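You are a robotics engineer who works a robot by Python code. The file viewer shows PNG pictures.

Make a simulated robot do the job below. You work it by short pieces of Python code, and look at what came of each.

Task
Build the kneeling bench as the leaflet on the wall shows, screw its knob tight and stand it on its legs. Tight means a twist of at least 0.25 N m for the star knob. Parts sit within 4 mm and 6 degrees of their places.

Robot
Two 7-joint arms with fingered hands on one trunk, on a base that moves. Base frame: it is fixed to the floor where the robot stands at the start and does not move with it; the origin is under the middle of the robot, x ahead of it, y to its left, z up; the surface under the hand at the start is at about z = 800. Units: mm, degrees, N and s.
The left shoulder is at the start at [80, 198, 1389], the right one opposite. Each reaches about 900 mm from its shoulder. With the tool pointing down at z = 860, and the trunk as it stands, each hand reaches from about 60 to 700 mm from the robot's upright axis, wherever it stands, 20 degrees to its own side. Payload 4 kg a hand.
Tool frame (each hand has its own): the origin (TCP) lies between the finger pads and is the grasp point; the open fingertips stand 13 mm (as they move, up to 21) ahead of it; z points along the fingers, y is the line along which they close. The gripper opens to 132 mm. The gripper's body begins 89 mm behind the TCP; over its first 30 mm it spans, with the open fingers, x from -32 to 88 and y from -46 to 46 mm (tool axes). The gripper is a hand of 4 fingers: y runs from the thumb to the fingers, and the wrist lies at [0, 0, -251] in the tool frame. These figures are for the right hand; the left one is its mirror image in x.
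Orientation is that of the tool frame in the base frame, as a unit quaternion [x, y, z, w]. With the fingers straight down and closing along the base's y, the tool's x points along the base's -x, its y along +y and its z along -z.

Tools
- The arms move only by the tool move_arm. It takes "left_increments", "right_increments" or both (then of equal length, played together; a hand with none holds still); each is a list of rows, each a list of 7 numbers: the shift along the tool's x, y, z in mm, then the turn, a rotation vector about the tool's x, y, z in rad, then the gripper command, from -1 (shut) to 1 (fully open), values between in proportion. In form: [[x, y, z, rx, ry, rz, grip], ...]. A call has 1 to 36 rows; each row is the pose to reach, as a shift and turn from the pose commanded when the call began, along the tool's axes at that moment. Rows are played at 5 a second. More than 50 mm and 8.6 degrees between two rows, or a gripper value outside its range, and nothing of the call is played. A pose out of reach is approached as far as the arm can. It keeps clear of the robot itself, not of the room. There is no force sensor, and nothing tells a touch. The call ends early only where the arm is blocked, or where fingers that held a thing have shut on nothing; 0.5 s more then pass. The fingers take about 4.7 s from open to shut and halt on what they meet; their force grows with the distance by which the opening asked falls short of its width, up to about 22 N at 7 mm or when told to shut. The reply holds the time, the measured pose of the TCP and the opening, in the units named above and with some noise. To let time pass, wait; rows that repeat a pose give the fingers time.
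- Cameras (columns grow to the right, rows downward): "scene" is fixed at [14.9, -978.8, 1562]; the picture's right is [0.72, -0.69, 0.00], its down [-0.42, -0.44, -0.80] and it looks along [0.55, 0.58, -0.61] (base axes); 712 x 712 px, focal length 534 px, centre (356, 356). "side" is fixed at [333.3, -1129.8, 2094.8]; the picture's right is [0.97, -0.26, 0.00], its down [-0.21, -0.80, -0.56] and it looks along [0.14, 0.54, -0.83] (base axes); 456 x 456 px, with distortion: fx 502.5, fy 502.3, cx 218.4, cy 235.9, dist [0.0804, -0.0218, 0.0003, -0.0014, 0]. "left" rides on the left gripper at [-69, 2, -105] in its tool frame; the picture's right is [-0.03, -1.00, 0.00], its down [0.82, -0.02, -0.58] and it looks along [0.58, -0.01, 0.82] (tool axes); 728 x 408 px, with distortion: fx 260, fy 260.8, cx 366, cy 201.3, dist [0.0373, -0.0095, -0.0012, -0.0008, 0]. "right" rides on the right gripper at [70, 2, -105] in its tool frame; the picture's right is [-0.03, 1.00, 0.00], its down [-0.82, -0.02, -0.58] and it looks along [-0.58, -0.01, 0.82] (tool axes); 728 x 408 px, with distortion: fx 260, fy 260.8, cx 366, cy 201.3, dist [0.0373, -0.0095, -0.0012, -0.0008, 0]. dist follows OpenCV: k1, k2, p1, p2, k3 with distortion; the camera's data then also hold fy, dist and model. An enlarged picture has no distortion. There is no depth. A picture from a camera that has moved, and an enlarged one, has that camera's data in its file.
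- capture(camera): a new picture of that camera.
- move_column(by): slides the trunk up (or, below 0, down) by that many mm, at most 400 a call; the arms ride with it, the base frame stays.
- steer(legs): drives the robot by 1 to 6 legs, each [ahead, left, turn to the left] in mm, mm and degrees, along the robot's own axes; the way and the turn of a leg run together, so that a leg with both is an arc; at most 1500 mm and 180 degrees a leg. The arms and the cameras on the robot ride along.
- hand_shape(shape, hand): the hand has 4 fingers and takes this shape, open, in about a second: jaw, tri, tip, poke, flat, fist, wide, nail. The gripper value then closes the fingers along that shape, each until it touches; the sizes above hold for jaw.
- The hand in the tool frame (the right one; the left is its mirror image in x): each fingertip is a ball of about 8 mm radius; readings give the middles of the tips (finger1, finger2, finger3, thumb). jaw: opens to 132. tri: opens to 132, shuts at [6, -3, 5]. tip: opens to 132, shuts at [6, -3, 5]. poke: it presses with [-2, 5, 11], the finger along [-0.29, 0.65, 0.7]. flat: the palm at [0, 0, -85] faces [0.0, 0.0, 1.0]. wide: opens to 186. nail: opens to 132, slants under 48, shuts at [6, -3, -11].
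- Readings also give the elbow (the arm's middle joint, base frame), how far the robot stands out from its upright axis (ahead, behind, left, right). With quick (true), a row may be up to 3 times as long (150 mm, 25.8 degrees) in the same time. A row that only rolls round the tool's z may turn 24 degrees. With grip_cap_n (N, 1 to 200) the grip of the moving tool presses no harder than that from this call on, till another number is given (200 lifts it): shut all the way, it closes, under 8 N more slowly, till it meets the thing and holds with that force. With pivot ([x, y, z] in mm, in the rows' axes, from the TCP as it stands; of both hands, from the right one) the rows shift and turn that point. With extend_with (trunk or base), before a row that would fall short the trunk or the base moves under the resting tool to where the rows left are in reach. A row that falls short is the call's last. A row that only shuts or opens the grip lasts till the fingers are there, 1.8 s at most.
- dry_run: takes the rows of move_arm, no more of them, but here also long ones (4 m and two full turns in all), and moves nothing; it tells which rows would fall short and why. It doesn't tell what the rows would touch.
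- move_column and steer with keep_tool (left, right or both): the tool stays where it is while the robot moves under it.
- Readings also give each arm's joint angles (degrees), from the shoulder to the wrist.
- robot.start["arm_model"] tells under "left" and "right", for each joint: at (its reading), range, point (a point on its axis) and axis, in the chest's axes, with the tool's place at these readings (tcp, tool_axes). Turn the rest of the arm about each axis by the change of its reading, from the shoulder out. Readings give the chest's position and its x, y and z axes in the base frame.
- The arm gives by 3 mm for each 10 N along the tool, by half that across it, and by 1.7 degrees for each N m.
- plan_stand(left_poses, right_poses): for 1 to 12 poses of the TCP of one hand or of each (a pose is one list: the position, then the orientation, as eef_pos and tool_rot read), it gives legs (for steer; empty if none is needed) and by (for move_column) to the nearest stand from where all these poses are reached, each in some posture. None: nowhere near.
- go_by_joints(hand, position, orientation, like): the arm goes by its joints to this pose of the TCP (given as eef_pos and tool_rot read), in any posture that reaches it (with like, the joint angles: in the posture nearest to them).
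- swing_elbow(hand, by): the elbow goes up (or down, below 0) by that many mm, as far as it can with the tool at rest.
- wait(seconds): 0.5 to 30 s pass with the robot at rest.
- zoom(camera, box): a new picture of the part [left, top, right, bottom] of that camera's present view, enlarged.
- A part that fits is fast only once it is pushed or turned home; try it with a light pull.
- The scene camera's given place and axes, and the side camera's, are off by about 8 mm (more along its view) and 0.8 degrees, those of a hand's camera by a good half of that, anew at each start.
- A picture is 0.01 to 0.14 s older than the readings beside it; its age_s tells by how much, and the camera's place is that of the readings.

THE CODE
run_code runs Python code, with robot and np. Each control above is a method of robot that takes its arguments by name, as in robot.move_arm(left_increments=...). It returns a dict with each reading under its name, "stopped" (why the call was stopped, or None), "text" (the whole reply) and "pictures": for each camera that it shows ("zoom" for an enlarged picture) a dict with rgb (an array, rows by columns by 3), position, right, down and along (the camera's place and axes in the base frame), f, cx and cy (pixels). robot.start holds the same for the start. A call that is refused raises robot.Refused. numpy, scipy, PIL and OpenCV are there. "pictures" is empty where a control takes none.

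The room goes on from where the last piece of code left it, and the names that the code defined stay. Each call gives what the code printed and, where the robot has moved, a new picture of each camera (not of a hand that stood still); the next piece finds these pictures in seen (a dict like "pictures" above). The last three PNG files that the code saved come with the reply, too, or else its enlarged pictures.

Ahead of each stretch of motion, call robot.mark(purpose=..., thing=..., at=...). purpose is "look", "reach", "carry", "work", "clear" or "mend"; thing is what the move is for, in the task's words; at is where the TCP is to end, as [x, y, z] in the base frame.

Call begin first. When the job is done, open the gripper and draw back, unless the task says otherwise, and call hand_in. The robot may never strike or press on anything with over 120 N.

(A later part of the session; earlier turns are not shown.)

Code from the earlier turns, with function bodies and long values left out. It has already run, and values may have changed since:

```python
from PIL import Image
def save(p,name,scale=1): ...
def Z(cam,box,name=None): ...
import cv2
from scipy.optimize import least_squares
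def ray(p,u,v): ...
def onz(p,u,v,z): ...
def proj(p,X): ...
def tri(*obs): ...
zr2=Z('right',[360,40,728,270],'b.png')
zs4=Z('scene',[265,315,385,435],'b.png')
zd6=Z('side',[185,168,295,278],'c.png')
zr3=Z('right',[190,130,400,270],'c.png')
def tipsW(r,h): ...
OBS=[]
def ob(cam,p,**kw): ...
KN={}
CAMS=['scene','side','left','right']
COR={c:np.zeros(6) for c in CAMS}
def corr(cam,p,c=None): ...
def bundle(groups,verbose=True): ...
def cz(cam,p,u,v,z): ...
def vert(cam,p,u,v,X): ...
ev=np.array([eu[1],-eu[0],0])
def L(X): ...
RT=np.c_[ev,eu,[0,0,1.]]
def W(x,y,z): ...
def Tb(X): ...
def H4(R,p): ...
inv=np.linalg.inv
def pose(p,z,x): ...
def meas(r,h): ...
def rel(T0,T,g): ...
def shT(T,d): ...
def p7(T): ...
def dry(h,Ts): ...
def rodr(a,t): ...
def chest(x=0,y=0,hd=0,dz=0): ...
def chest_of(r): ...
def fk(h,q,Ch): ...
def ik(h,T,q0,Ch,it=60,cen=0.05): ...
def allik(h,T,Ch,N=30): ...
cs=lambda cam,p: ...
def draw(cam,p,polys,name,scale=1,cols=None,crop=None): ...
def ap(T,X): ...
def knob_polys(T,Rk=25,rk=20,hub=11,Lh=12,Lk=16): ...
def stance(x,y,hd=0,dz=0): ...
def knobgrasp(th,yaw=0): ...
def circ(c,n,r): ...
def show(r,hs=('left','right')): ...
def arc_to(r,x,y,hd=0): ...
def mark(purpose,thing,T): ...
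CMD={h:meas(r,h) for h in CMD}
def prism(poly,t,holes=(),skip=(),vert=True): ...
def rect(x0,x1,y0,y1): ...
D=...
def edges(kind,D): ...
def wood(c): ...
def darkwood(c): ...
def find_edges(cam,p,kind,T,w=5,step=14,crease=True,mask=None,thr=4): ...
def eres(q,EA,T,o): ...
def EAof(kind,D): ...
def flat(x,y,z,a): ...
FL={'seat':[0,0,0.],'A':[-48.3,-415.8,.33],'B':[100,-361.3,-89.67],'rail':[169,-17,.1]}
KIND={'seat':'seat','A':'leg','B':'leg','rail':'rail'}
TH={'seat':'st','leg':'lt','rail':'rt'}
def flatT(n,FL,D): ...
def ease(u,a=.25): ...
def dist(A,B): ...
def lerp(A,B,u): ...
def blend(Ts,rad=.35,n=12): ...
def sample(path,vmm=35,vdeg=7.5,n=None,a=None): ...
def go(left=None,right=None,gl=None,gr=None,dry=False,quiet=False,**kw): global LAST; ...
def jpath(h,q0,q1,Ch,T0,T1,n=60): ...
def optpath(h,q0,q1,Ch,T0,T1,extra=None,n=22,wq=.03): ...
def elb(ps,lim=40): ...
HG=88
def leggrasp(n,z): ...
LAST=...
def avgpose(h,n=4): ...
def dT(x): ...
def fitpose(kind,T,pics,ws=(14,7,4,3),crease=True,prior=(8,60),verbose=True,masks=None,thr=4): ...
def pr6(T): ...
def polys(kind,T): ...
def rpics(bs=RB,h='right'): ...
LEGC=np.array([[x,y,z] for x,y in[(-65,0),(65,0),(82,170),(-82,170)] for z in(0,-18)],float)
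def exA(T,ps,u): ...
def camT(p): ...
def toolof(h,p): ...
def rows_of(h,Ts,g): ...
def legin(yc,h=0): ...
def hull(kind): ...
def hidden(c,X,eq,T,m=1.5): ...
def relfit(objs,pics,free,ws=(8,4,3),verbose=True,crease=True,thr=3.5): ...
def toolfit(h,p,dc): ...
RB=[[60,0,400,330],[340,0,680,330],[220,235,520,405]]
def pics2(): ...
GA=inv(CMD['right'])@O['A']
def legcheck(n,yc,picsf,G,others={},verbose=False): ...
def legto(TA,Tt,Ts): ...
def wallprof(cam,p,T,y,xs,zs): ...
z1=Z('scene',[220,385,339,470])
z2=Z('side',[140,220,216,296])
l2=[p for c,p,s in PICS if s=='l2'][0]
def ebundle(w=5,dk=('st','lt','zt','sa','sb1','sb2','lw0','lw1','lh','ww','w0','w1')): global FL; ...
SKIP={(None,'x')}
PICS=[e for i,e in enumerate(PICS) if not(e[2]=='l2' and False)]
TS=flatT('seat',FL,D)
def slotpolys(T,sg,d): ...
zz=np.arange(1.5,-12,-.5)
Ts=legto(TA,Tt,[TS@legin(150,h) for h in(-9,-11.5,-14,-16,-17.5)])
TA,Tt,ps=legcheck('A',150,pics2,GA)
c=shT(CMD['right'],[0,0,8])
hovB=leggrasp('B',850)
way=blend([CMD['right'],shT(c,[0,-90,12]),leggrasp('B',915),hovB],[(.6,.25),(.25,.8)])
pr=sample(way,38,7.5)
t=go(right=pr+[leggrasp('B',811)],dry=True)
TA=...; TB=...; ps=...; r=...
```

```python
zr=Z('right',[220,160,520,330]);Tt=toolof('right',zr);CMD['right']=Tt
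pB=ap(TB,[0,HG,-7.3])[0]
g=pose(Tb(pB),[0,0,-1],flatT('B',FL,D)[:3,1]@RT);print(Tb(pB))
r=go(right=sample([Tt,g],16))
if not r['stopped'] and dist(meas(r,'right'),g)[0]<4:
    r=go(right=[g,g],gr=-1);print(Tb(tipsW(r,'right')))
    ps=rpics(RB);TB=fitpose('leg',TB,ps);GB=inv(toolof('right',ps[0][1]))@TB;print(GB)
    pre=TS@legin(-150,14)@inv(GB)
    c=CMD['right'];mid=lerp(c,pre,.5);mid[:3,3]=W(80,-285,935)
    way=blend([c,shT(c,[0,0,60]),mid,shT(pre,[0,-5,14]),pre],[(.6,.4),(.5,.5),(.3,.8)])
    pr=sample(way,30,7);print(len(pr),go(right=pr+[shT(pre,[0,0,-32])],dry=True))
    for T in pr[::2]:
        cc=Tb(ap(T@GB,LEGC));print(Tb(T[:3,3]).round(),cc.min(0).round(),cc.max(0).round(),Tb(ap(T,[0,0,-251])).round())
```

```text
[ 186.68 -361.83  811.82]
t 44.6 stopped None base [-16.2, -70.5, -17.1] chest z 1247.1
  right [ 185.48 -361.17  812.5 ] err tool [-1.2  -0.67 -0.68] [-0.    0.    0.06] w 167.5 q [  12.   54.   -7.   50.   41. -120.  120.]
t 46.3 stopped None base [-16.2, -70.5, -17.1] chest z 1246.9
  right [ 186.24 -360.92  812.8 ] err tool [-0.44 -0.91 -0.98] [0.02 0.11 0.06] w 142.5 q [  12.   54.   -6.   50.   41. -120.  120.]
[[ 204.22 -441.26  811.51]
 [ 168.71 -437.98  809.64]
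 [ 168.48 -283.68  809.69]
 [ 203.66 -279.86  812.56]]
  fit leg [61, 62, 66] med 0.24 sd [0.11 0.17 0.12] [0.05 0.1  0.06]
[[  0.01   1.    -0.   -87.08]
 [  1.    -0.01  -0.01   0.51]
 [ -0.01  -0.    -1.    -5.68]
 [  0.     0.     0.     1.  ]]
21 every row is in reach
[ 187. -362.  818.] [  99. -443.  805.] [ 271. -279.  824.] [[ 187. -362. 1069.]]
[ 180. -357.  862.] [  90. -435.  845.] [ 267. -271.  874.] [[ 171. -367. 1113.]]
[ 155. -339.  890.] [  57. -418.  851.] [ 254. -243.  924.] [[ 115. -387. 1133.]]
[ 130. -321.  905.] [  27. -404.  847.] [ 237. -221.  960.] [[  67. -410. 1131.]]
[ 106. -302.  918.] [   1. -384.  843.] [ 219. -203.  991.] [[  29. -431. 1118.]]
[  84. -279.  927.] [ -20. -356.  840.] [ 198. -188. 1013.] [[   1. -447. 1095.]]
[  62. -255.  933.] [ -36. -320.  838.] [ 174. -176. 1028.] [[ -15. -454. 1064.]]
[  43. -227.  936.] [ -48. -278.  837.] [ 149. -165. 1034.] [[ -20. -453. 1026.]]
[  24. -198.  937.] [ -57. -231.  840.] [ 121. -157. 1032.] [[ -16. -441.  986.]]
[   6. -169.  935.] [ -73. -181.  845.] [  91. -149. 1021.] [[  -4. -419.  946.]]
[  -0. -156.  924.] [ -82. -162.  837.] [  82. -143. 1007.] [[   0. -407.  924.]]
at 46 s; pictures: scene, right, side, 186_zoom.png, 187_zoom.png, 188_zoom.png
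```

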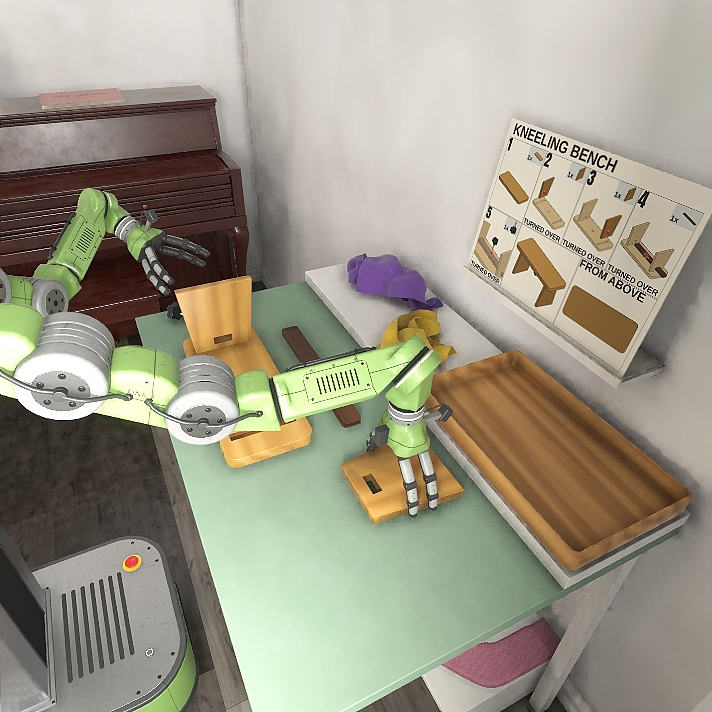

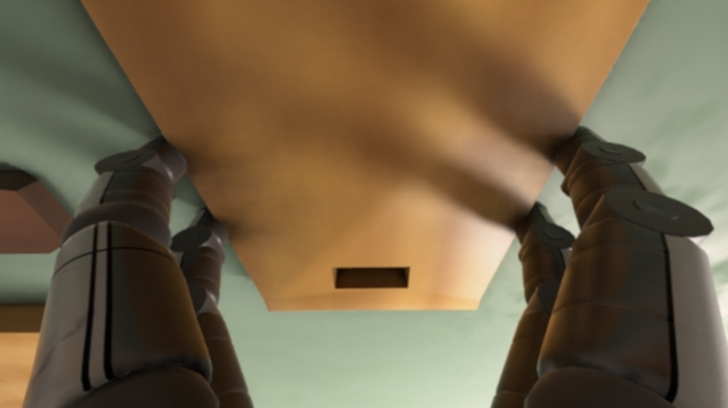

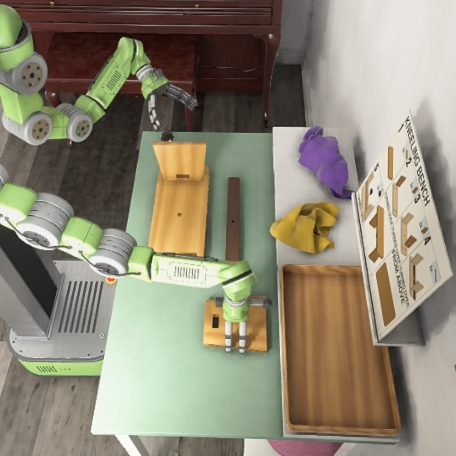

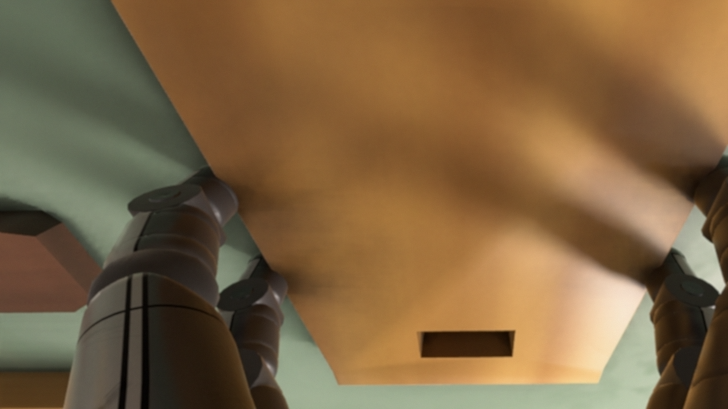

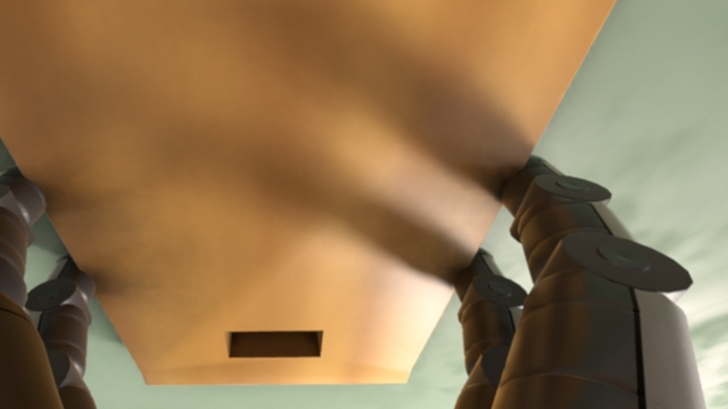

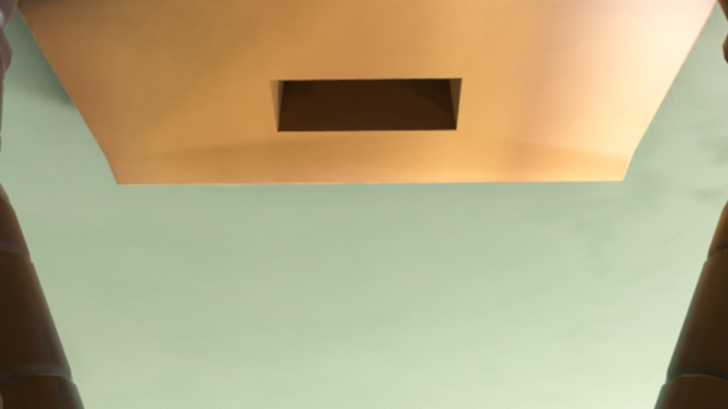

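```python
def legtilt(yc,h,tilt,x=0):
    "leg leaning away from the hand about its far lower edge"
    E=H4(np.eye(3),[0,0,-D['lt']]);return TS@legin(yc,h)@H4(np.eye(3),[x,0,0])@E@H4(rodr([1,0,0],-np.radians(tilt)),[0,0,0])@inv(E)
pre=legtilt(-153,9,4)@inv(GB)
c=CMD['right'];mid=lerp(c,pre,.5);mid[:3,3]=W(80,-285,945)
way=blend([c,shT(c,[0,0,60]),mid,shT(pre,[0,-5,18]),pre],[(.6,.4),(.5,.5),(.3,.8)])
pr=sample(way,26,6.5)
mark('carry','second leg',TS@legin(-150,-9)@inv(GB))
r=go(right=pr)
def pics1(): return rpics(RB)+[('scene',Z('scene',[200,320,330,470])),('side',Z('side',[135,205,215,285]))]
TB,Tt,ps=legcheck('B',-150,pics1,GB,{'A':('leg',TA)},verbose=True)
print(pr6(inv(legtilt(-153,9,4))@TB))
draw('right',ps[2][1],polys('leg',TB)+polys('seat',TS),'a.png');save(ps[3][1],'b.png')
```

```text
t 51.4 stopped None base [-16.2, -70.5, -17.1] chest z 1246.9
  right [  -0.79 -151.45  919.1 ] err tool [-0.33 -0.42  1.21] [-0.17  0.04 -0.33] w 141.6 q [  22.   10.    8.   80.  147. -146.   65.]
   [('right', 'seat', 31, 0.06), ('right', 'B', 75, 0.34), ('right', 'seat', 31, 0.13), ('right', 'B', 82, 0.31), ('right', 'seat', 67, 0.16), ('right', 'B', 93, 0.2), ('scene', 'seat', 85, 0.19), ('scene', 'B', 117, 0.19), ('scene', 'A', 29, 0.31), ('side', 'seat', 58, 0.23), ('side', 'B', 99, 0.26)]
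   d right [ 0.28 -0.8   0.53] [-0.07 -0.01  0.01]
   d scene [-0.04  0.09 -0.  ] [-0.   -0.01 -0.01]
   d side [ 0.01 -0.05  0.01] [ 0.   -0.01  0.  ]
leg in slot frame [-1.61 11.83  0.69 -4.81  0.19  0.33] | slip [-0.06  0.    0.81 -0.67  0.21 -0.08] | tool-cmd [ 1.74 -2.19  3.18 -0.03 -0.14 -0.42]
[-1.61  1.77 -2.15 -0.81  0.18  0.34]
at 51 s; pictures: scene, right, side, a.png, b.png
```

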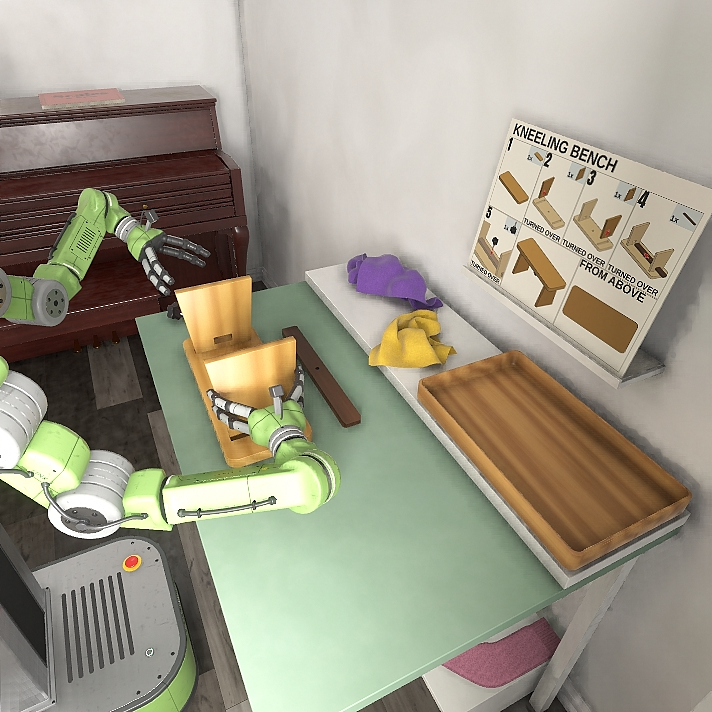

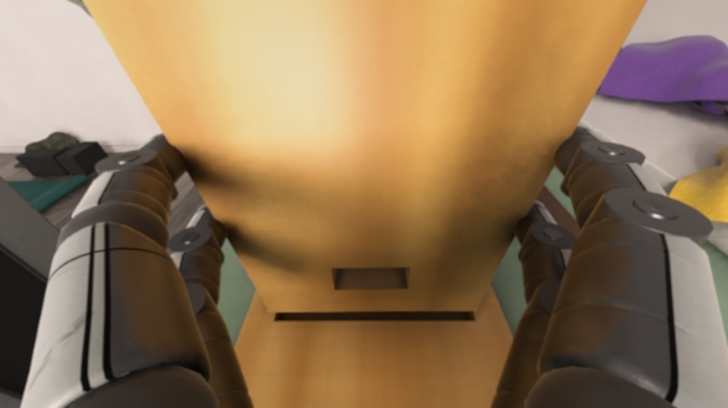

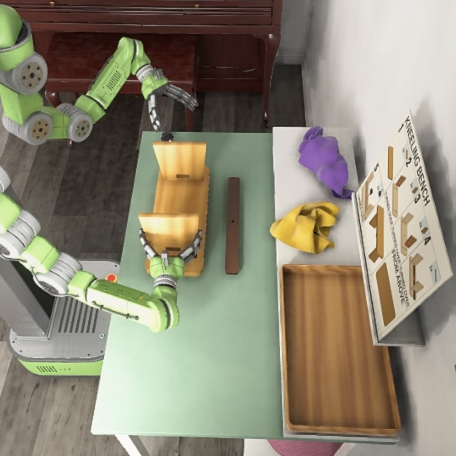

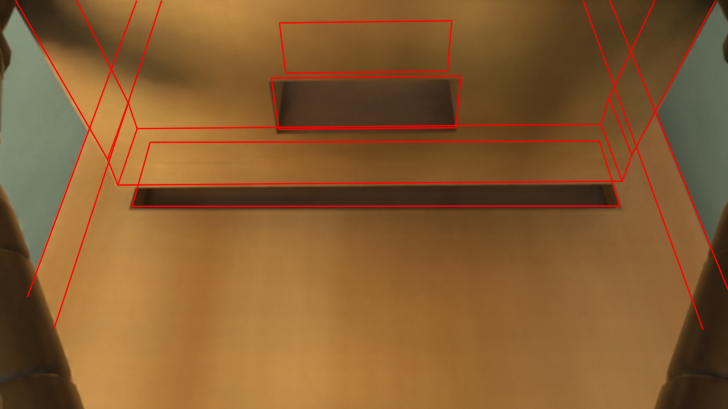

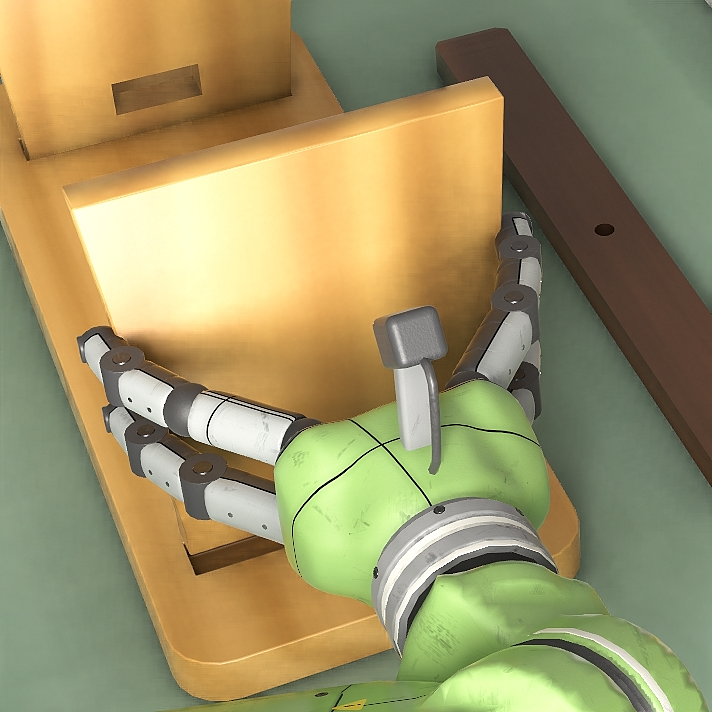

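```python
GB=inv(Tt)@TB
r=go(right=legto(TB,Tt,[legtilt(y,h,4.5) for y,h in[(-151.3,8),(-151.8,4),(-152,1),(-151.8,-1),(-151,-1.9),(-150,-2.3),(-149.2,-2.8),(-149,-3.4)]]))
TB,Tt,ps=legcheck('B',-150,pics1,GB,{'A':('leg',TA)})
save(ps[2][1],'a.png');save(ps[3][1],'b.png')
```

```text
t 53.5 stopped None base [-16.2, -70.6, -17.1] chest z 1246.9
  right [   0.35 -149.81  905.6 ] err tool [-1.75  0.77 -1.62] [-0.01 -0.16  0.28] w 141.7 q [  22.   11.    7.   78.  145. -145.   62.]
leg in slot frame [ 0.39 -1.78 -0.62 -5.06  0.33 -0.28] | slip [-0.2  -0.09  0.52 -0.33  0.14 -0.04] | tool-cmd [ 0.28  0.93  0.43  0.2  -0.24  0.24]
at 53 s; pictures: scene, right, side, a.png, b.png
```

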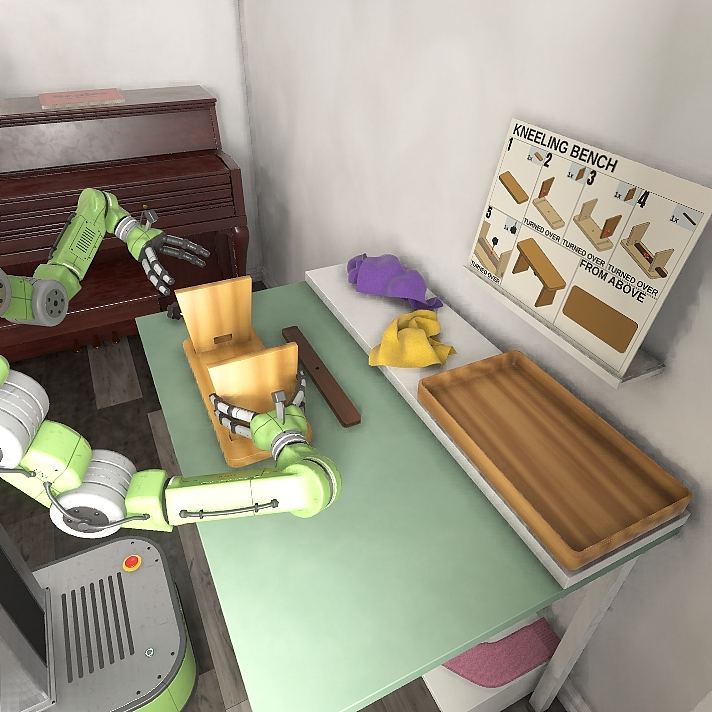

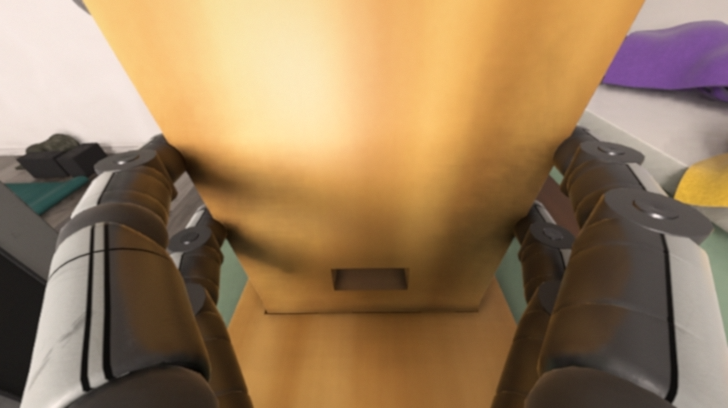

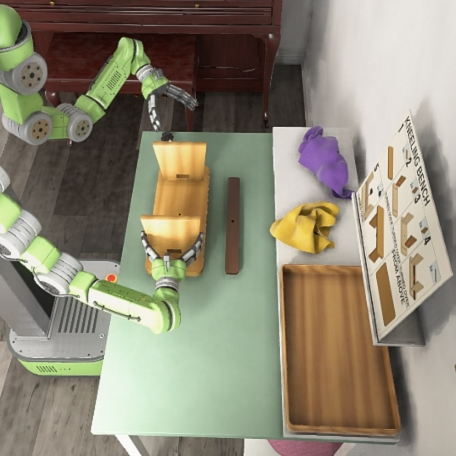

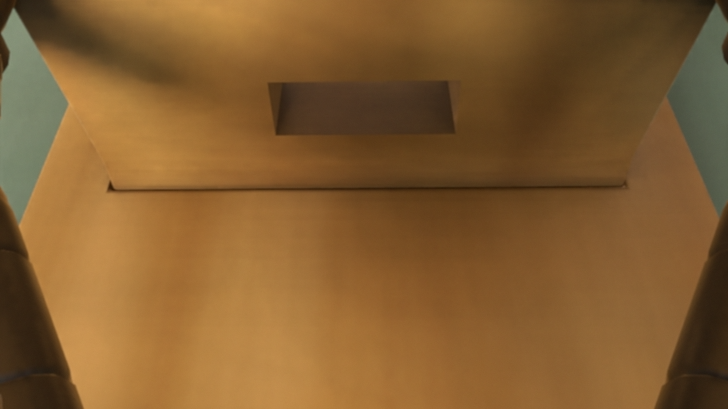

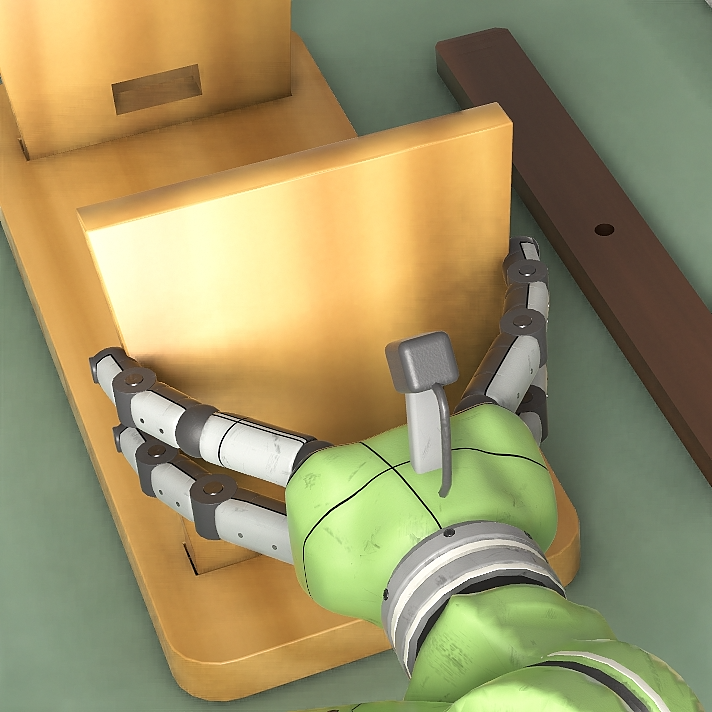

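```python
Ts=legto(TB,Tt,[legtilt(y,h,t) for y,h,t in[(-149.5,-3.7,4.2),(-149.7,-4.2,2.8),(-149.9,-5,1.4),(-150,-6.3,.4),(-150,-8.3,0),(-150,-11,0),(-150,-13.5,0),(-150,-15,0)]])
mark('work','second leg',Ts[4])
r=go(right=Ts)
TB,Tt,ps=legcheck('B',-150,pics1,GB,{'A':('leg',TA)})
save(ps[2][1],'a.png')
# the rail, from the pictures so far
zr1s=Z('scene',[265,315,385,435],'b.png');zr1d=Z('side',[185,168,295,278],'c.png')
```

```text
t 55.2 stopped None base [-16.2, -70.5, -17.1] chest z 1247.7
  right [   0.44 -158.42  899.1 ] err tool [ 4.04  0.68 -2.42] [-0.18  0.35 -0.05] w 141.7 q [  23.   13.    4.   72.  150. -146.   59.]
leg in slot frame [-0.07 -8.94 -0.22  0.54 -0.14 -0.01] | slip [-0.4   0.49 -0.15  0.1   0.05 -0.12] | tool-cmd [ 5.5  -0.01 -0.54 -0.05  0.12 -0.07]
at 55 s; pictures: scene, right, side, a.png, b.png, c.png
```

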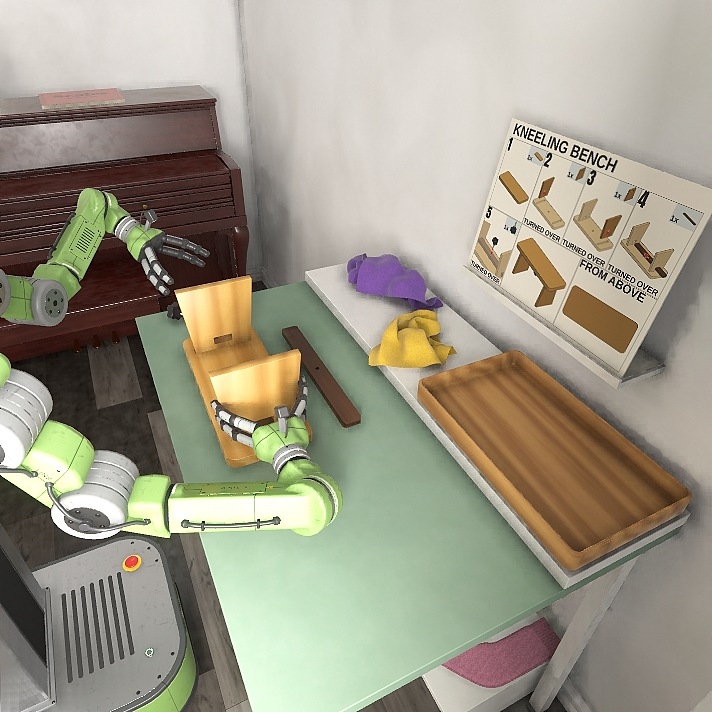

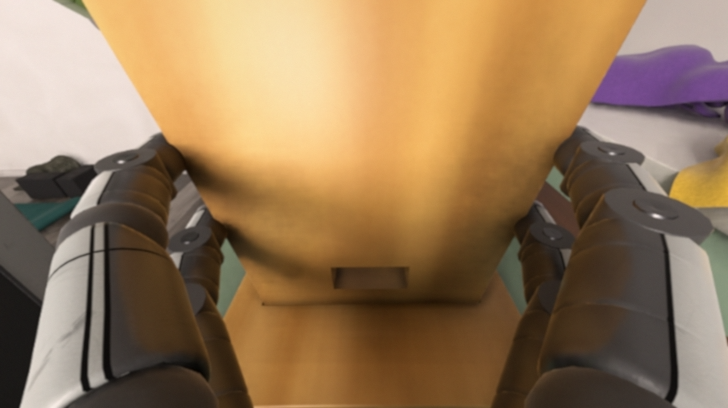

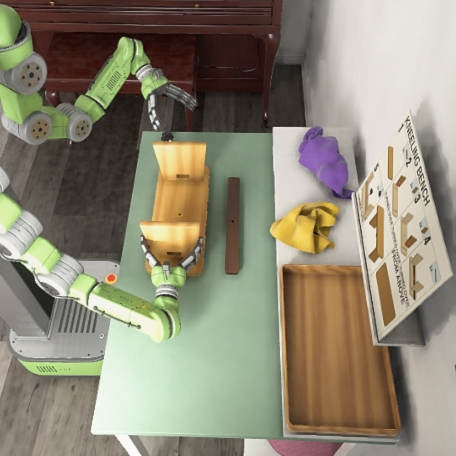

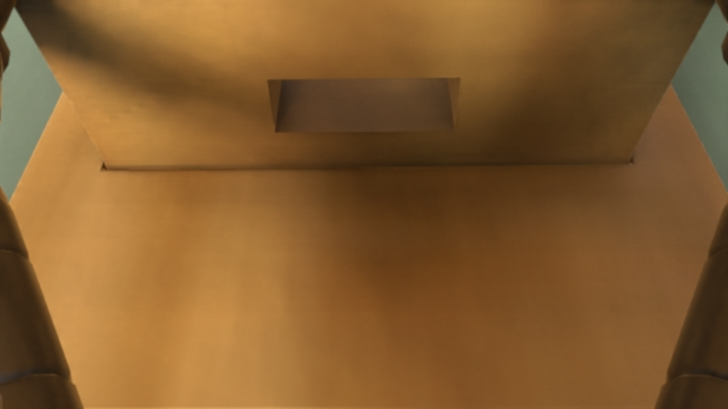

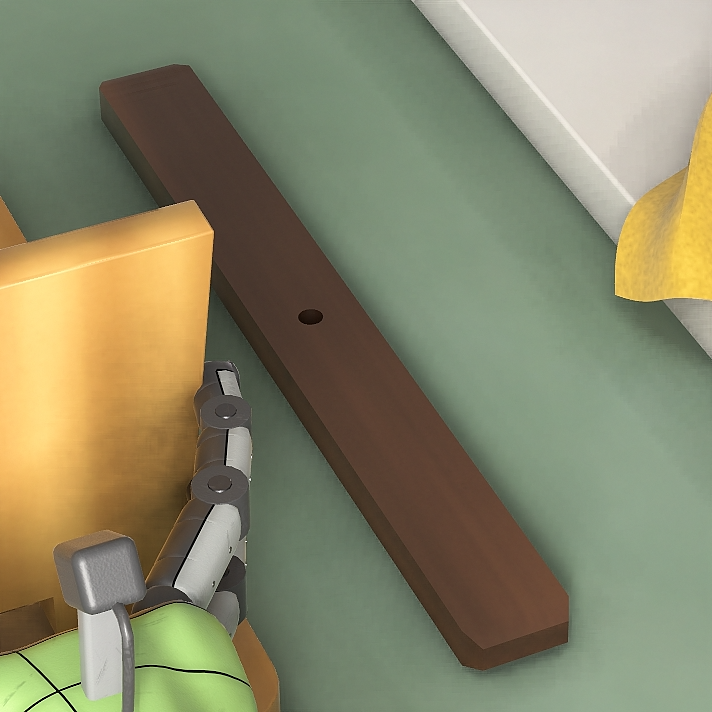

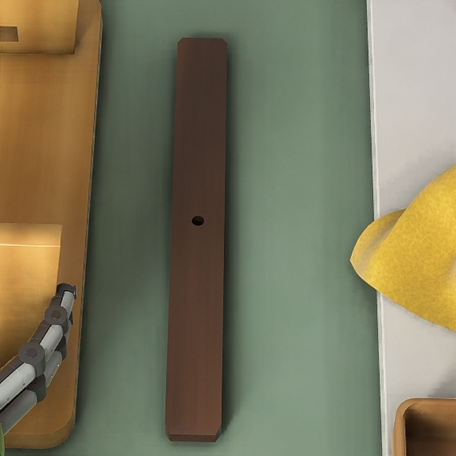

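```python
l2c=[p for c,p,s in PICS if s=='l2'][2]
def bright(p,name,g=.55,scale=1,crop=None):
    im=(255*(p['rgb']/255.)**g).astype(np.uint8)
    if crop:im=im[crop[1]:crop[3],crop[0]:crop[2]]
    Image.fromarray(cv2.resize(im,None,fx=scale,fy=scale,interpolation=cv2.INTER_CUBIC)).save(name)
zle=Z('left',[310,25,400,90]);bright(zle,'a.png',scale=2,crop=(150,50,550,350))
bright(zs4,'b.png',scale=4,crop=(420,560,600,690));bright(zs4,'c.png',scale=4,crop=(80,45,240,165))
Rh,e=tri((cs('scene',zs4),310.5,317),(cs('side',zd6),198,220.5),(cs('right',zr2),248.5,373));print(Tb(Rh),e)
zt=Rh[2]
print([Tb(cz('scene',zs4,*uv,zt)) for uv in [(99,91),(103,81),(176,64),(189,66),(569,597),(568,622),(483,649),(461,642)]])
```

```text
[168.88 -19.27 816.81] [0.3, 0.2, 0.4]
[array([147.57, 156.2 , 816.81]), array([151.56, 162.46, 816.81]), array([183.67, 161.86, 816.81]), array([188.09, 158.22, 816.81]), array([ 190.05, -196.57,  816.81]), array([ 184.34, -207.32,  816.81]), array([ 152.85, -206.95,  816.81]), array([ 147.58, -200.86,  816.81])]
at 55 s; pictures: a.png, b.png, c.png
```

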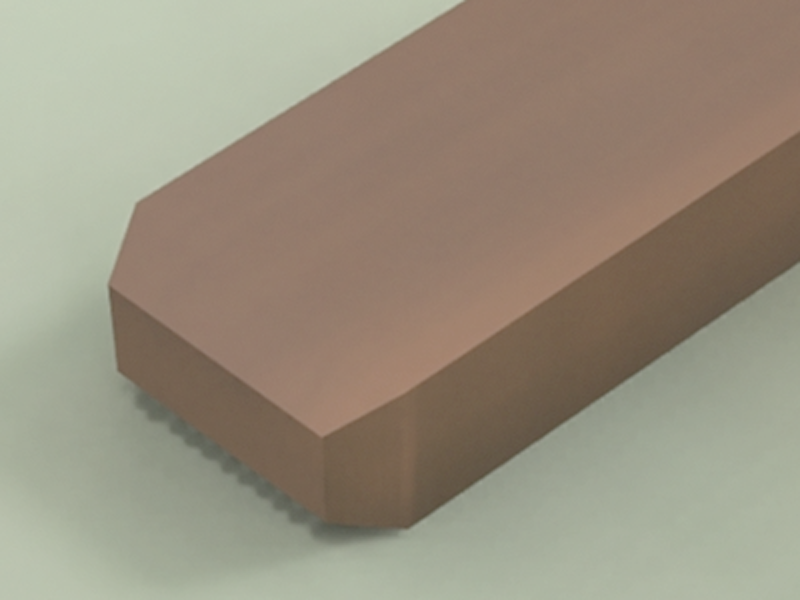

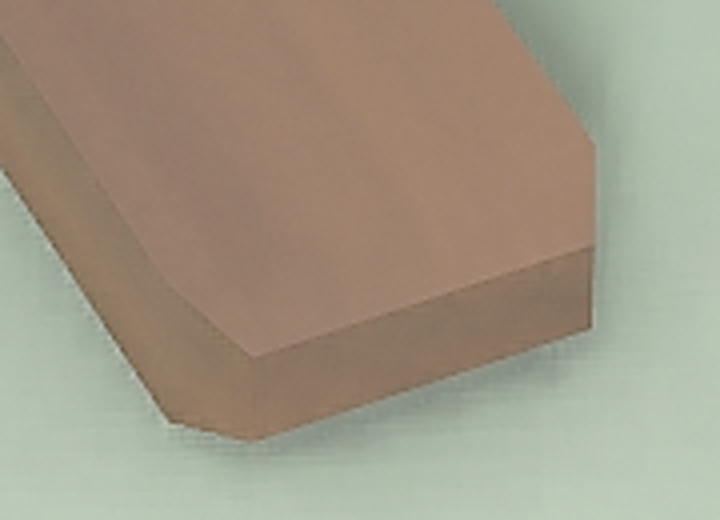

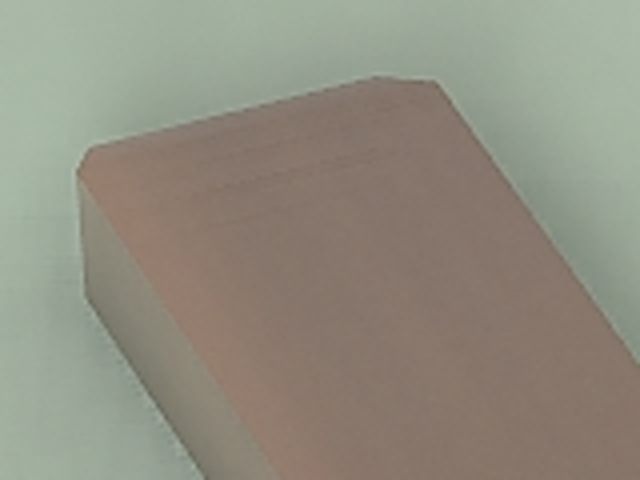

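```python
_edges0=edges
D.update(rw=20.5,rt=17.,rl=185.,rc=8.,rew=16.,rez=3.5)
def edges(kind,D):
    if kind!='rail':return _edges0(kind,D)
    w,t,l,c,ew,ez=[D[k] for k in('rw','rt','rl','rc','rew','rez')];E=[];A=lambda *a:np.array(a,float);N=lambda *a:np.array(a,float)/np.linalg.norm(a)
    for sx in(-1,1):
        for sz in(-1,1):
            z=-t/2+sz*t/2;E.append((A(sx*w,-l+c,z),A(sx*w,l-c,z),A(0,0,sz),A(sx,0,0),1))
    for sy in(-1,1):
        for sz in(-1,1):
            ze=-t/2+sz*(t/2-ez);E.append((A(-ew,sy*l,ze),A(ew,sy*l,ze),N(0,sy*ez,sz*c),A(0,sy,0),1))
            for sx in(-1,1):E.append((A(sx*w,sy*(l-c),-t/2+sz*t/2),A(sx*ew,sy*l,ze),N(0,sy*ez,sz*c),N(sx*c,sy*(w-ew),0),1))
        for sx in(-1,1):
            E.append((A(sx*ew,sy*l,-ez),A(sx*ew,sy*l,-t+ez),N(sx*c,sy*(w-ew),0),A(0,sy,0),1))
            E.append((A(sx*w,sy*(l-c),0),A(sx*w,sy*(l-c),-t),N(sx*c,sy*(w-ew),0),A(sx,0,0),1))
    return E
rp=[('scene',zs4),('side',zd6),('left',l2c),('left',zle),('right',zr2),('right',zr3)]
x=np.array([168.5,-19.3,816.8,.15]);dk=['rw','rt','rl','rc','rew','rez']
for w in(8,4,3):
    T=flat(*x);EO=[(corr(c,p),find_edges(c,p,'rail',T,w,step=5,crease=False)) for c,p in rp]
    def res(v):
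        Dd=dict(D);Dd.update(zip(dk,v[4:]));EA=EAof('rail',Dd);r=np.concatenate([eres(q,EA,flat(*v[:4]),o) for q,o in EO]);return np.sign(r)*np.sqrt(np.log1p(r**2))
    s=least_squares(res,np.r_[x,[D[k] for k in dk]]);x=s.x[:4];D.update(zip(dk,s.x[4:]));print(s.x,[len(o) for q,o in EO],np.median(np.abs(s.fun)))
TR=flat(*x)
draw('scene',zs4,polys('rail',TR),'a.png')
def railgrasp(y,z):
    p=ap(TR,[0,y,0])[0];p[2]=z;return pose(Tb(p),[0,0,-1],-TR[:3,1]@RT)
c=shT(CMD['right'],[0,0,5])
m1=pose([90,-270,915],[0,.6,-.8],[1,0,0])
tst=[shT(c,[0,-50,5]),m1,railgrasp(-155,870),railgrasp(-155,820),railgrasp(-155,860),pose([150,-520,860],[0,0,-1],[0,-1,0]),pose([0,-520,860],[0,0,-1],[0,-1,0]),pose([0,-200,858],[0,0,-1],[0,-1,0])]
print(go(right=tst,dry=True))
q=LAST['right_joint angles'];Ch=chest_of(LAST)
for A_,B_ in zip([c]+tst,tst):
    for u in(.25,.5,.75,1):q,e=ik('right',lerp(A_,B_,u),q,Ch)
    print(q.round(),round(e,3))
```

```text
[168.87 -20.   817.7    0.24  20.01  16.04 185.02   7.44  16.23   2.95] [232, 149, 143, 53, 92, 58] 0.16278710499563098
[168.87 -19.96 817.64   0.22  20.03  15.87 185.04   7.6   16.23   2.83] [229, 153, 150, 126, 94, 61] 0.21566710433258937
[168.87 -19.98 817.64   0.22  20.04  15.86 184.99   7.7   16.19   2.76] [229, 153, 152, 122, 93, 61] 0.21546358888741385
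right hand would fall short: row 3, 4, 5, 6, 7, 8 (row 3: joint 4, 7 at its end (1 is at the shoulder); short by 54.0 mm and 43.0 degrees; another posture of the arm reaches the last pose; with extend_with the robot looks for a place from which the rows are in reach)
[  29.   13.   16.   58.  164. -164.   71.] 0.0
[  21.   16.   54.   37.  105. -155.  151.] 0.0
[ 10. -11.  78.  24.  44. -81. 163.] 0.781
[ 10. -15.  78.  24.  43. -77. 163.] 0.737
[ 10. -11.  78.  24.  44. -80. 163.] 0.771
[ 34.  -2.  78.  24.  36. -98. 163.] 0.474
[  43.   -4.   78.   24.   41. -111.  163.] 0.309
[ 18. -18.  78.  24.  49. -91. 163.] 0.782
at 55 s; pictures: scene, side, a.png
```

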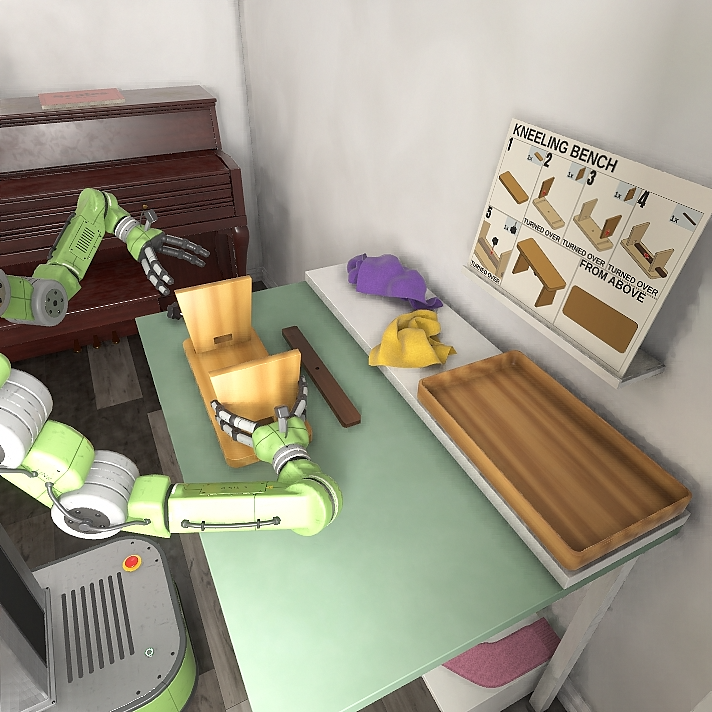

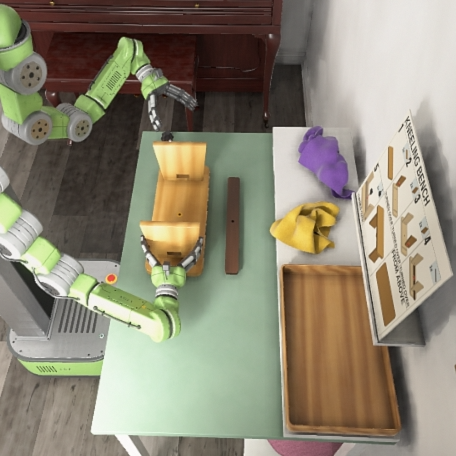

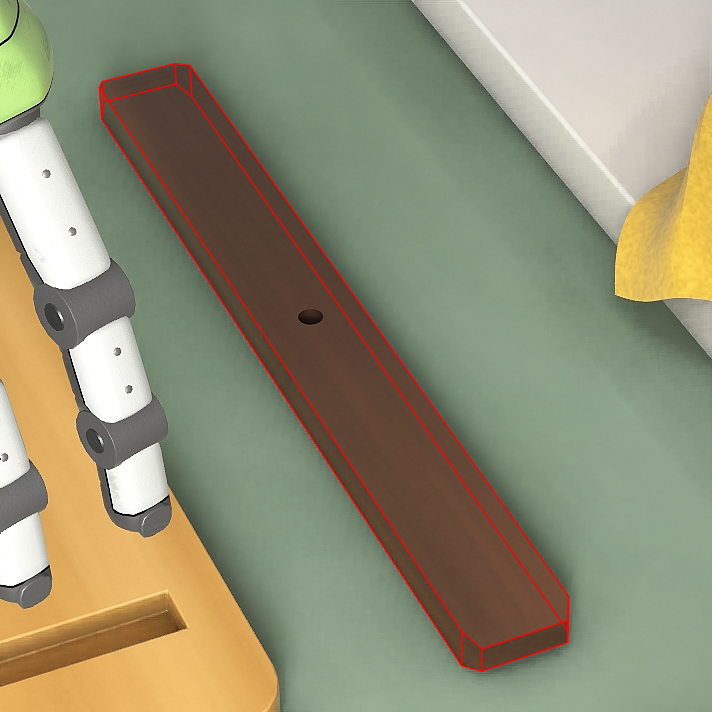

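```python
D.update(rw=20.,rt=16.,rl=185.,rc=7.8,rew=16.2,rez=2.8)
def tipz(w): return np.interp(w,[0,30,60,100,132,145,167,186],[5,10.5,13,11,5,1.7,-6,-11.5])
def handspheres(h,w):
    S=[];y=w/2+8;tz=tipz(w)
    for sx in(-1,1):
        for sy in(-1,1):
            k=[np.array([33,-95.]),np.array([np.interp(w,[0,132,167],[38,60,69]),-52.]),np.array([np.interp(w,[0,132,167],[18,73,87]),tz-17]),np.array([y,tz])]
            for a,b,r in zip(k,k[1:],(13,13,9)):
                for u in np.linspace(0,1,4):p=a+u*(b-a);S.append([18*sx,sy*p[0],p[1],r if not(r==9 and u==1) else 8])
    for x in(-18,18):
        for y in(-29,0,29):
            for z in(-102,-122):S.append([x,y,z,18])
    for z in(-150,-175,-200):S.append([0,0,z,34])
    S.append([0,0,-251,55]);m=1 if h=='right' else -1
    S+=[[m*73,0,-107,19],[m*50,0,-120,12],[m*60,0,-138,10]]+[[-m*43,0,z,12] for z in(-112,-128,-144)]
    return np.array(S,float)
def clear(h,Ts,ws,objs):
    out=[];HU={k:hull(k) for k in TH}
    for T,w in zip(Ts,np.broadcast_to(ws,len(Ts))):
        S=handspheres(h,w);X=ap(T,S[:,:3]);d=[(X[:,2]-S[:,3]).min()-801.5]
        for k,To in objs:
            Xl=ap(inv(To),X);d.append(((Xl@HU[k][:,:3].T+HU[k][:,3]).max(1)-S[:,3]).min())
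        out.append(d)
    return np.array(out)
def gw(w,full=186): return 2*np.asarray(w,float)/full-1
c=shT(CMD['right'],[0,0,5])
m0=shT(c,[0,-28,4]);m0[:3,:3]=rodr(ev,np.radians(-8))@m0[:3,:3]
m1=pose([85,-270,880],[0,.55,-.83],[-1,0,0])
hovR=railgrasp(-115,845)
way=blend([c,m0,m1,pose([169,-215,872],[0,0,-1],[-.25,-1,0]),hovR],[(.5,.3),(.5,.5),(.5,.6)])
pr=sample(way,36,8);wr=np.interp(np.arange(len(pr)),[3,len(pr)-6],[167,66])
print(len(pr),go(right=pr+tst[3:6],dry=True));print(go(right=pr[::2]+tst[3:],dry=True))
print(clear('right',pr,wr,[('leg',TB),('seat',TS),('rail',TR)]).round().T)
```

```text
28 every row is in reach
every row is in reach
[[45. 55. 63. 58. 49. 41. 34. 29. 25. 23. 22. 22. 24. 26. 29. 32. 33. 35. 38. 40. 42. 43. 44. 43. 39. 31. 25. 23.]
 [ 5.  9. 13. 15. 13. 12. 11. 11. 12. 13. 15. 18. 21. 23. 23. 23. 23. 21. 22. 25. 28. 30. 32. 32. 29. 32. 34. 34.]
 [43. 50. 44. 36. 28. 20. 31. 33. 43. 53. 62. 69. 75. 79. 75. 69. 62. 55. 49. 44. 39. 35. 30. 30. 29. 25. 26. 26.]
 [52. 56. 64. 74. 81. 88. 92. 95. 96. 96. 95. 93. 89. 85. 80. 74. 68. 63. 57. 46. 44. 40. 34. 28. 23. 15. 13. 13.]]
at 55 s; pictures: scene, side
```

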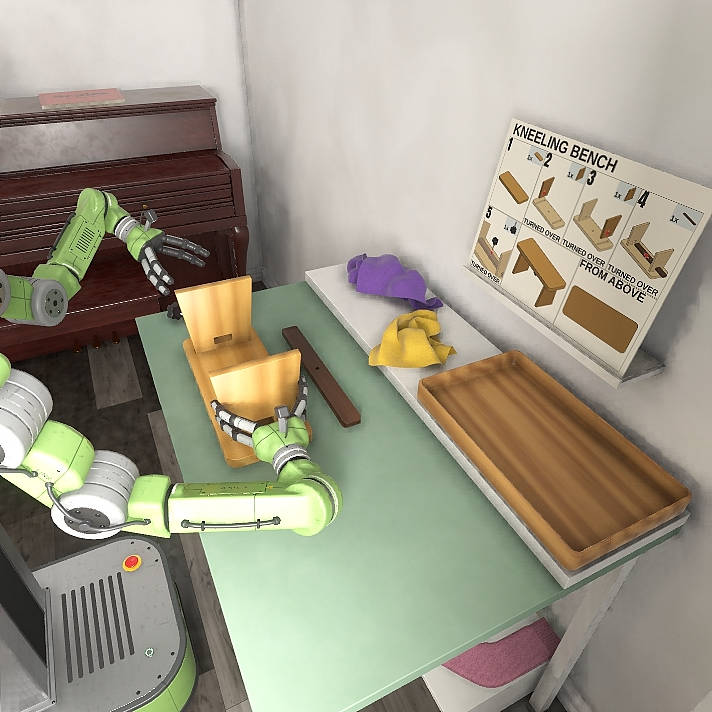

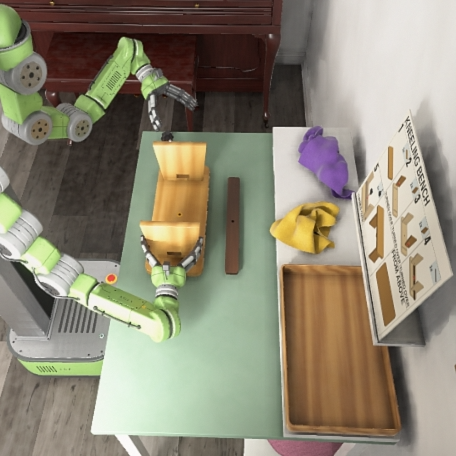

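```python
m0=shT(c,[0,-38,5]);m0[:3,:3]=rodr(ev,np.radians(-10))@m0[:3,:3]
m1=pose([85,-295,885],[0,.55,-.83],[-1,0,0]);hovR=railgrasp(-115,850)
way=blend([c,m0,m1,pose([172,-225,878],[0,0,-1],[-.25,-1,0]),hovR],[(.5,.3),(.5,.5),(.5,.6)])
pr=sample(way,36,8);wr=np.interp(np.arange(len(pr)),[3,len(pr)-8],[167,66])
t=go(right=pr,dry=True);cl=clear('right',pr,np.minimum(167,wr+15),[('leg',TB),('seat',TS),('rail',TR)]);print(t,cl[2:].min(0))
if t.startswith('every') and cl[2:].min()>10:
    mark('clear','second leg',m0)
    r=go(right=[shT(c,[0,0,-2]),c,c],gr=[-1,-1,.8])
    mark('reach','rail',railgrasp(-115,822))
    r=go(right=pr,gr=gw(wr));print(np.array(r['right_fingertips']))
    ps=rpics([[220,0,520,170],[260,160,480,330]])+[('scene',Z('scene',[165,265,315,455])),('side',Z('side',[130,130,280,280]))]
    O,dc=relfit({'seat':('seat',TS),'A':('leg',TA),'B':('leg',TB),'rail':('rail',TR)},ps,{'B':(8,60)});TB=O['B'];print(pr6(inv(TS@legin(-150))@TB))
    Tt=toolfit('right',ps[0][1],dc);print(pr6(inv(CMD['right'])@Tt))
```

```text
every row is in reach [24.71 22.   19.91 20.  ]
t 57.0 stopped None base [-16.2, -70.5, -17.1] chest z 1246.7
  right [   0.27 -158.89  899.4 ] err tool [-0.65  0.55 -2.97] [-0.12  0.08 -0.15] w 168.5 q [  23.   13.    4.   72.  150. -146.   59.]
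t 63.4 stopped None base [-16.2, -70.5, -17.1] chest z 1258.8
  right [ 169.98 -136.63  847.7 ] err tool [ 1.66 -0.66  2.3 ] [-0.09 -0.07  0.05] w 65.1 q [ -10.   50.   -6.   61.   49. -133. -120.]
[[ 18.1  40.9   5.3]
 [-18.6  40.9   4.3]
 [-17.5 -39.7   6.3]
 [ 18.4 -39.3   6.4]]
   [('right', 'rail', 52, 0.06), ('right', 'seat', 36, 0.15), ('right', 'rail', 68, 0.05), ('scene', 'seat', 51, 0.15), ('scene', 'A', 79, 0.07), ('scene', 'B', 84, 0.21), ('scene', 'rail', 30, 0.19), ('side', 'seat', 54, 0.2), ('side', 'A', 64, 0.18), ('side', 'B', 38, 0.18), ('side', 'rail', 30, 0.09)]
   d right [ 0.69 -0.84 -0.83] [-0.08 -0.01  0.17]
   d scene [-0.01  0.06 -0.21] [-0. -0. -0.]
   d side [-0.    0.03 -0.01] [-0.   -0.   -0.01]
[-0.05 -8.55  0.12 -0.16 -0.23  0.  ]
[ 2.15 -0.02  2.06 -0.12 -0.13  0.09]
at 63 s; pictures: scene, right, side, 224_zoom.png, 225_zoom.png, 226_zoom.png
```

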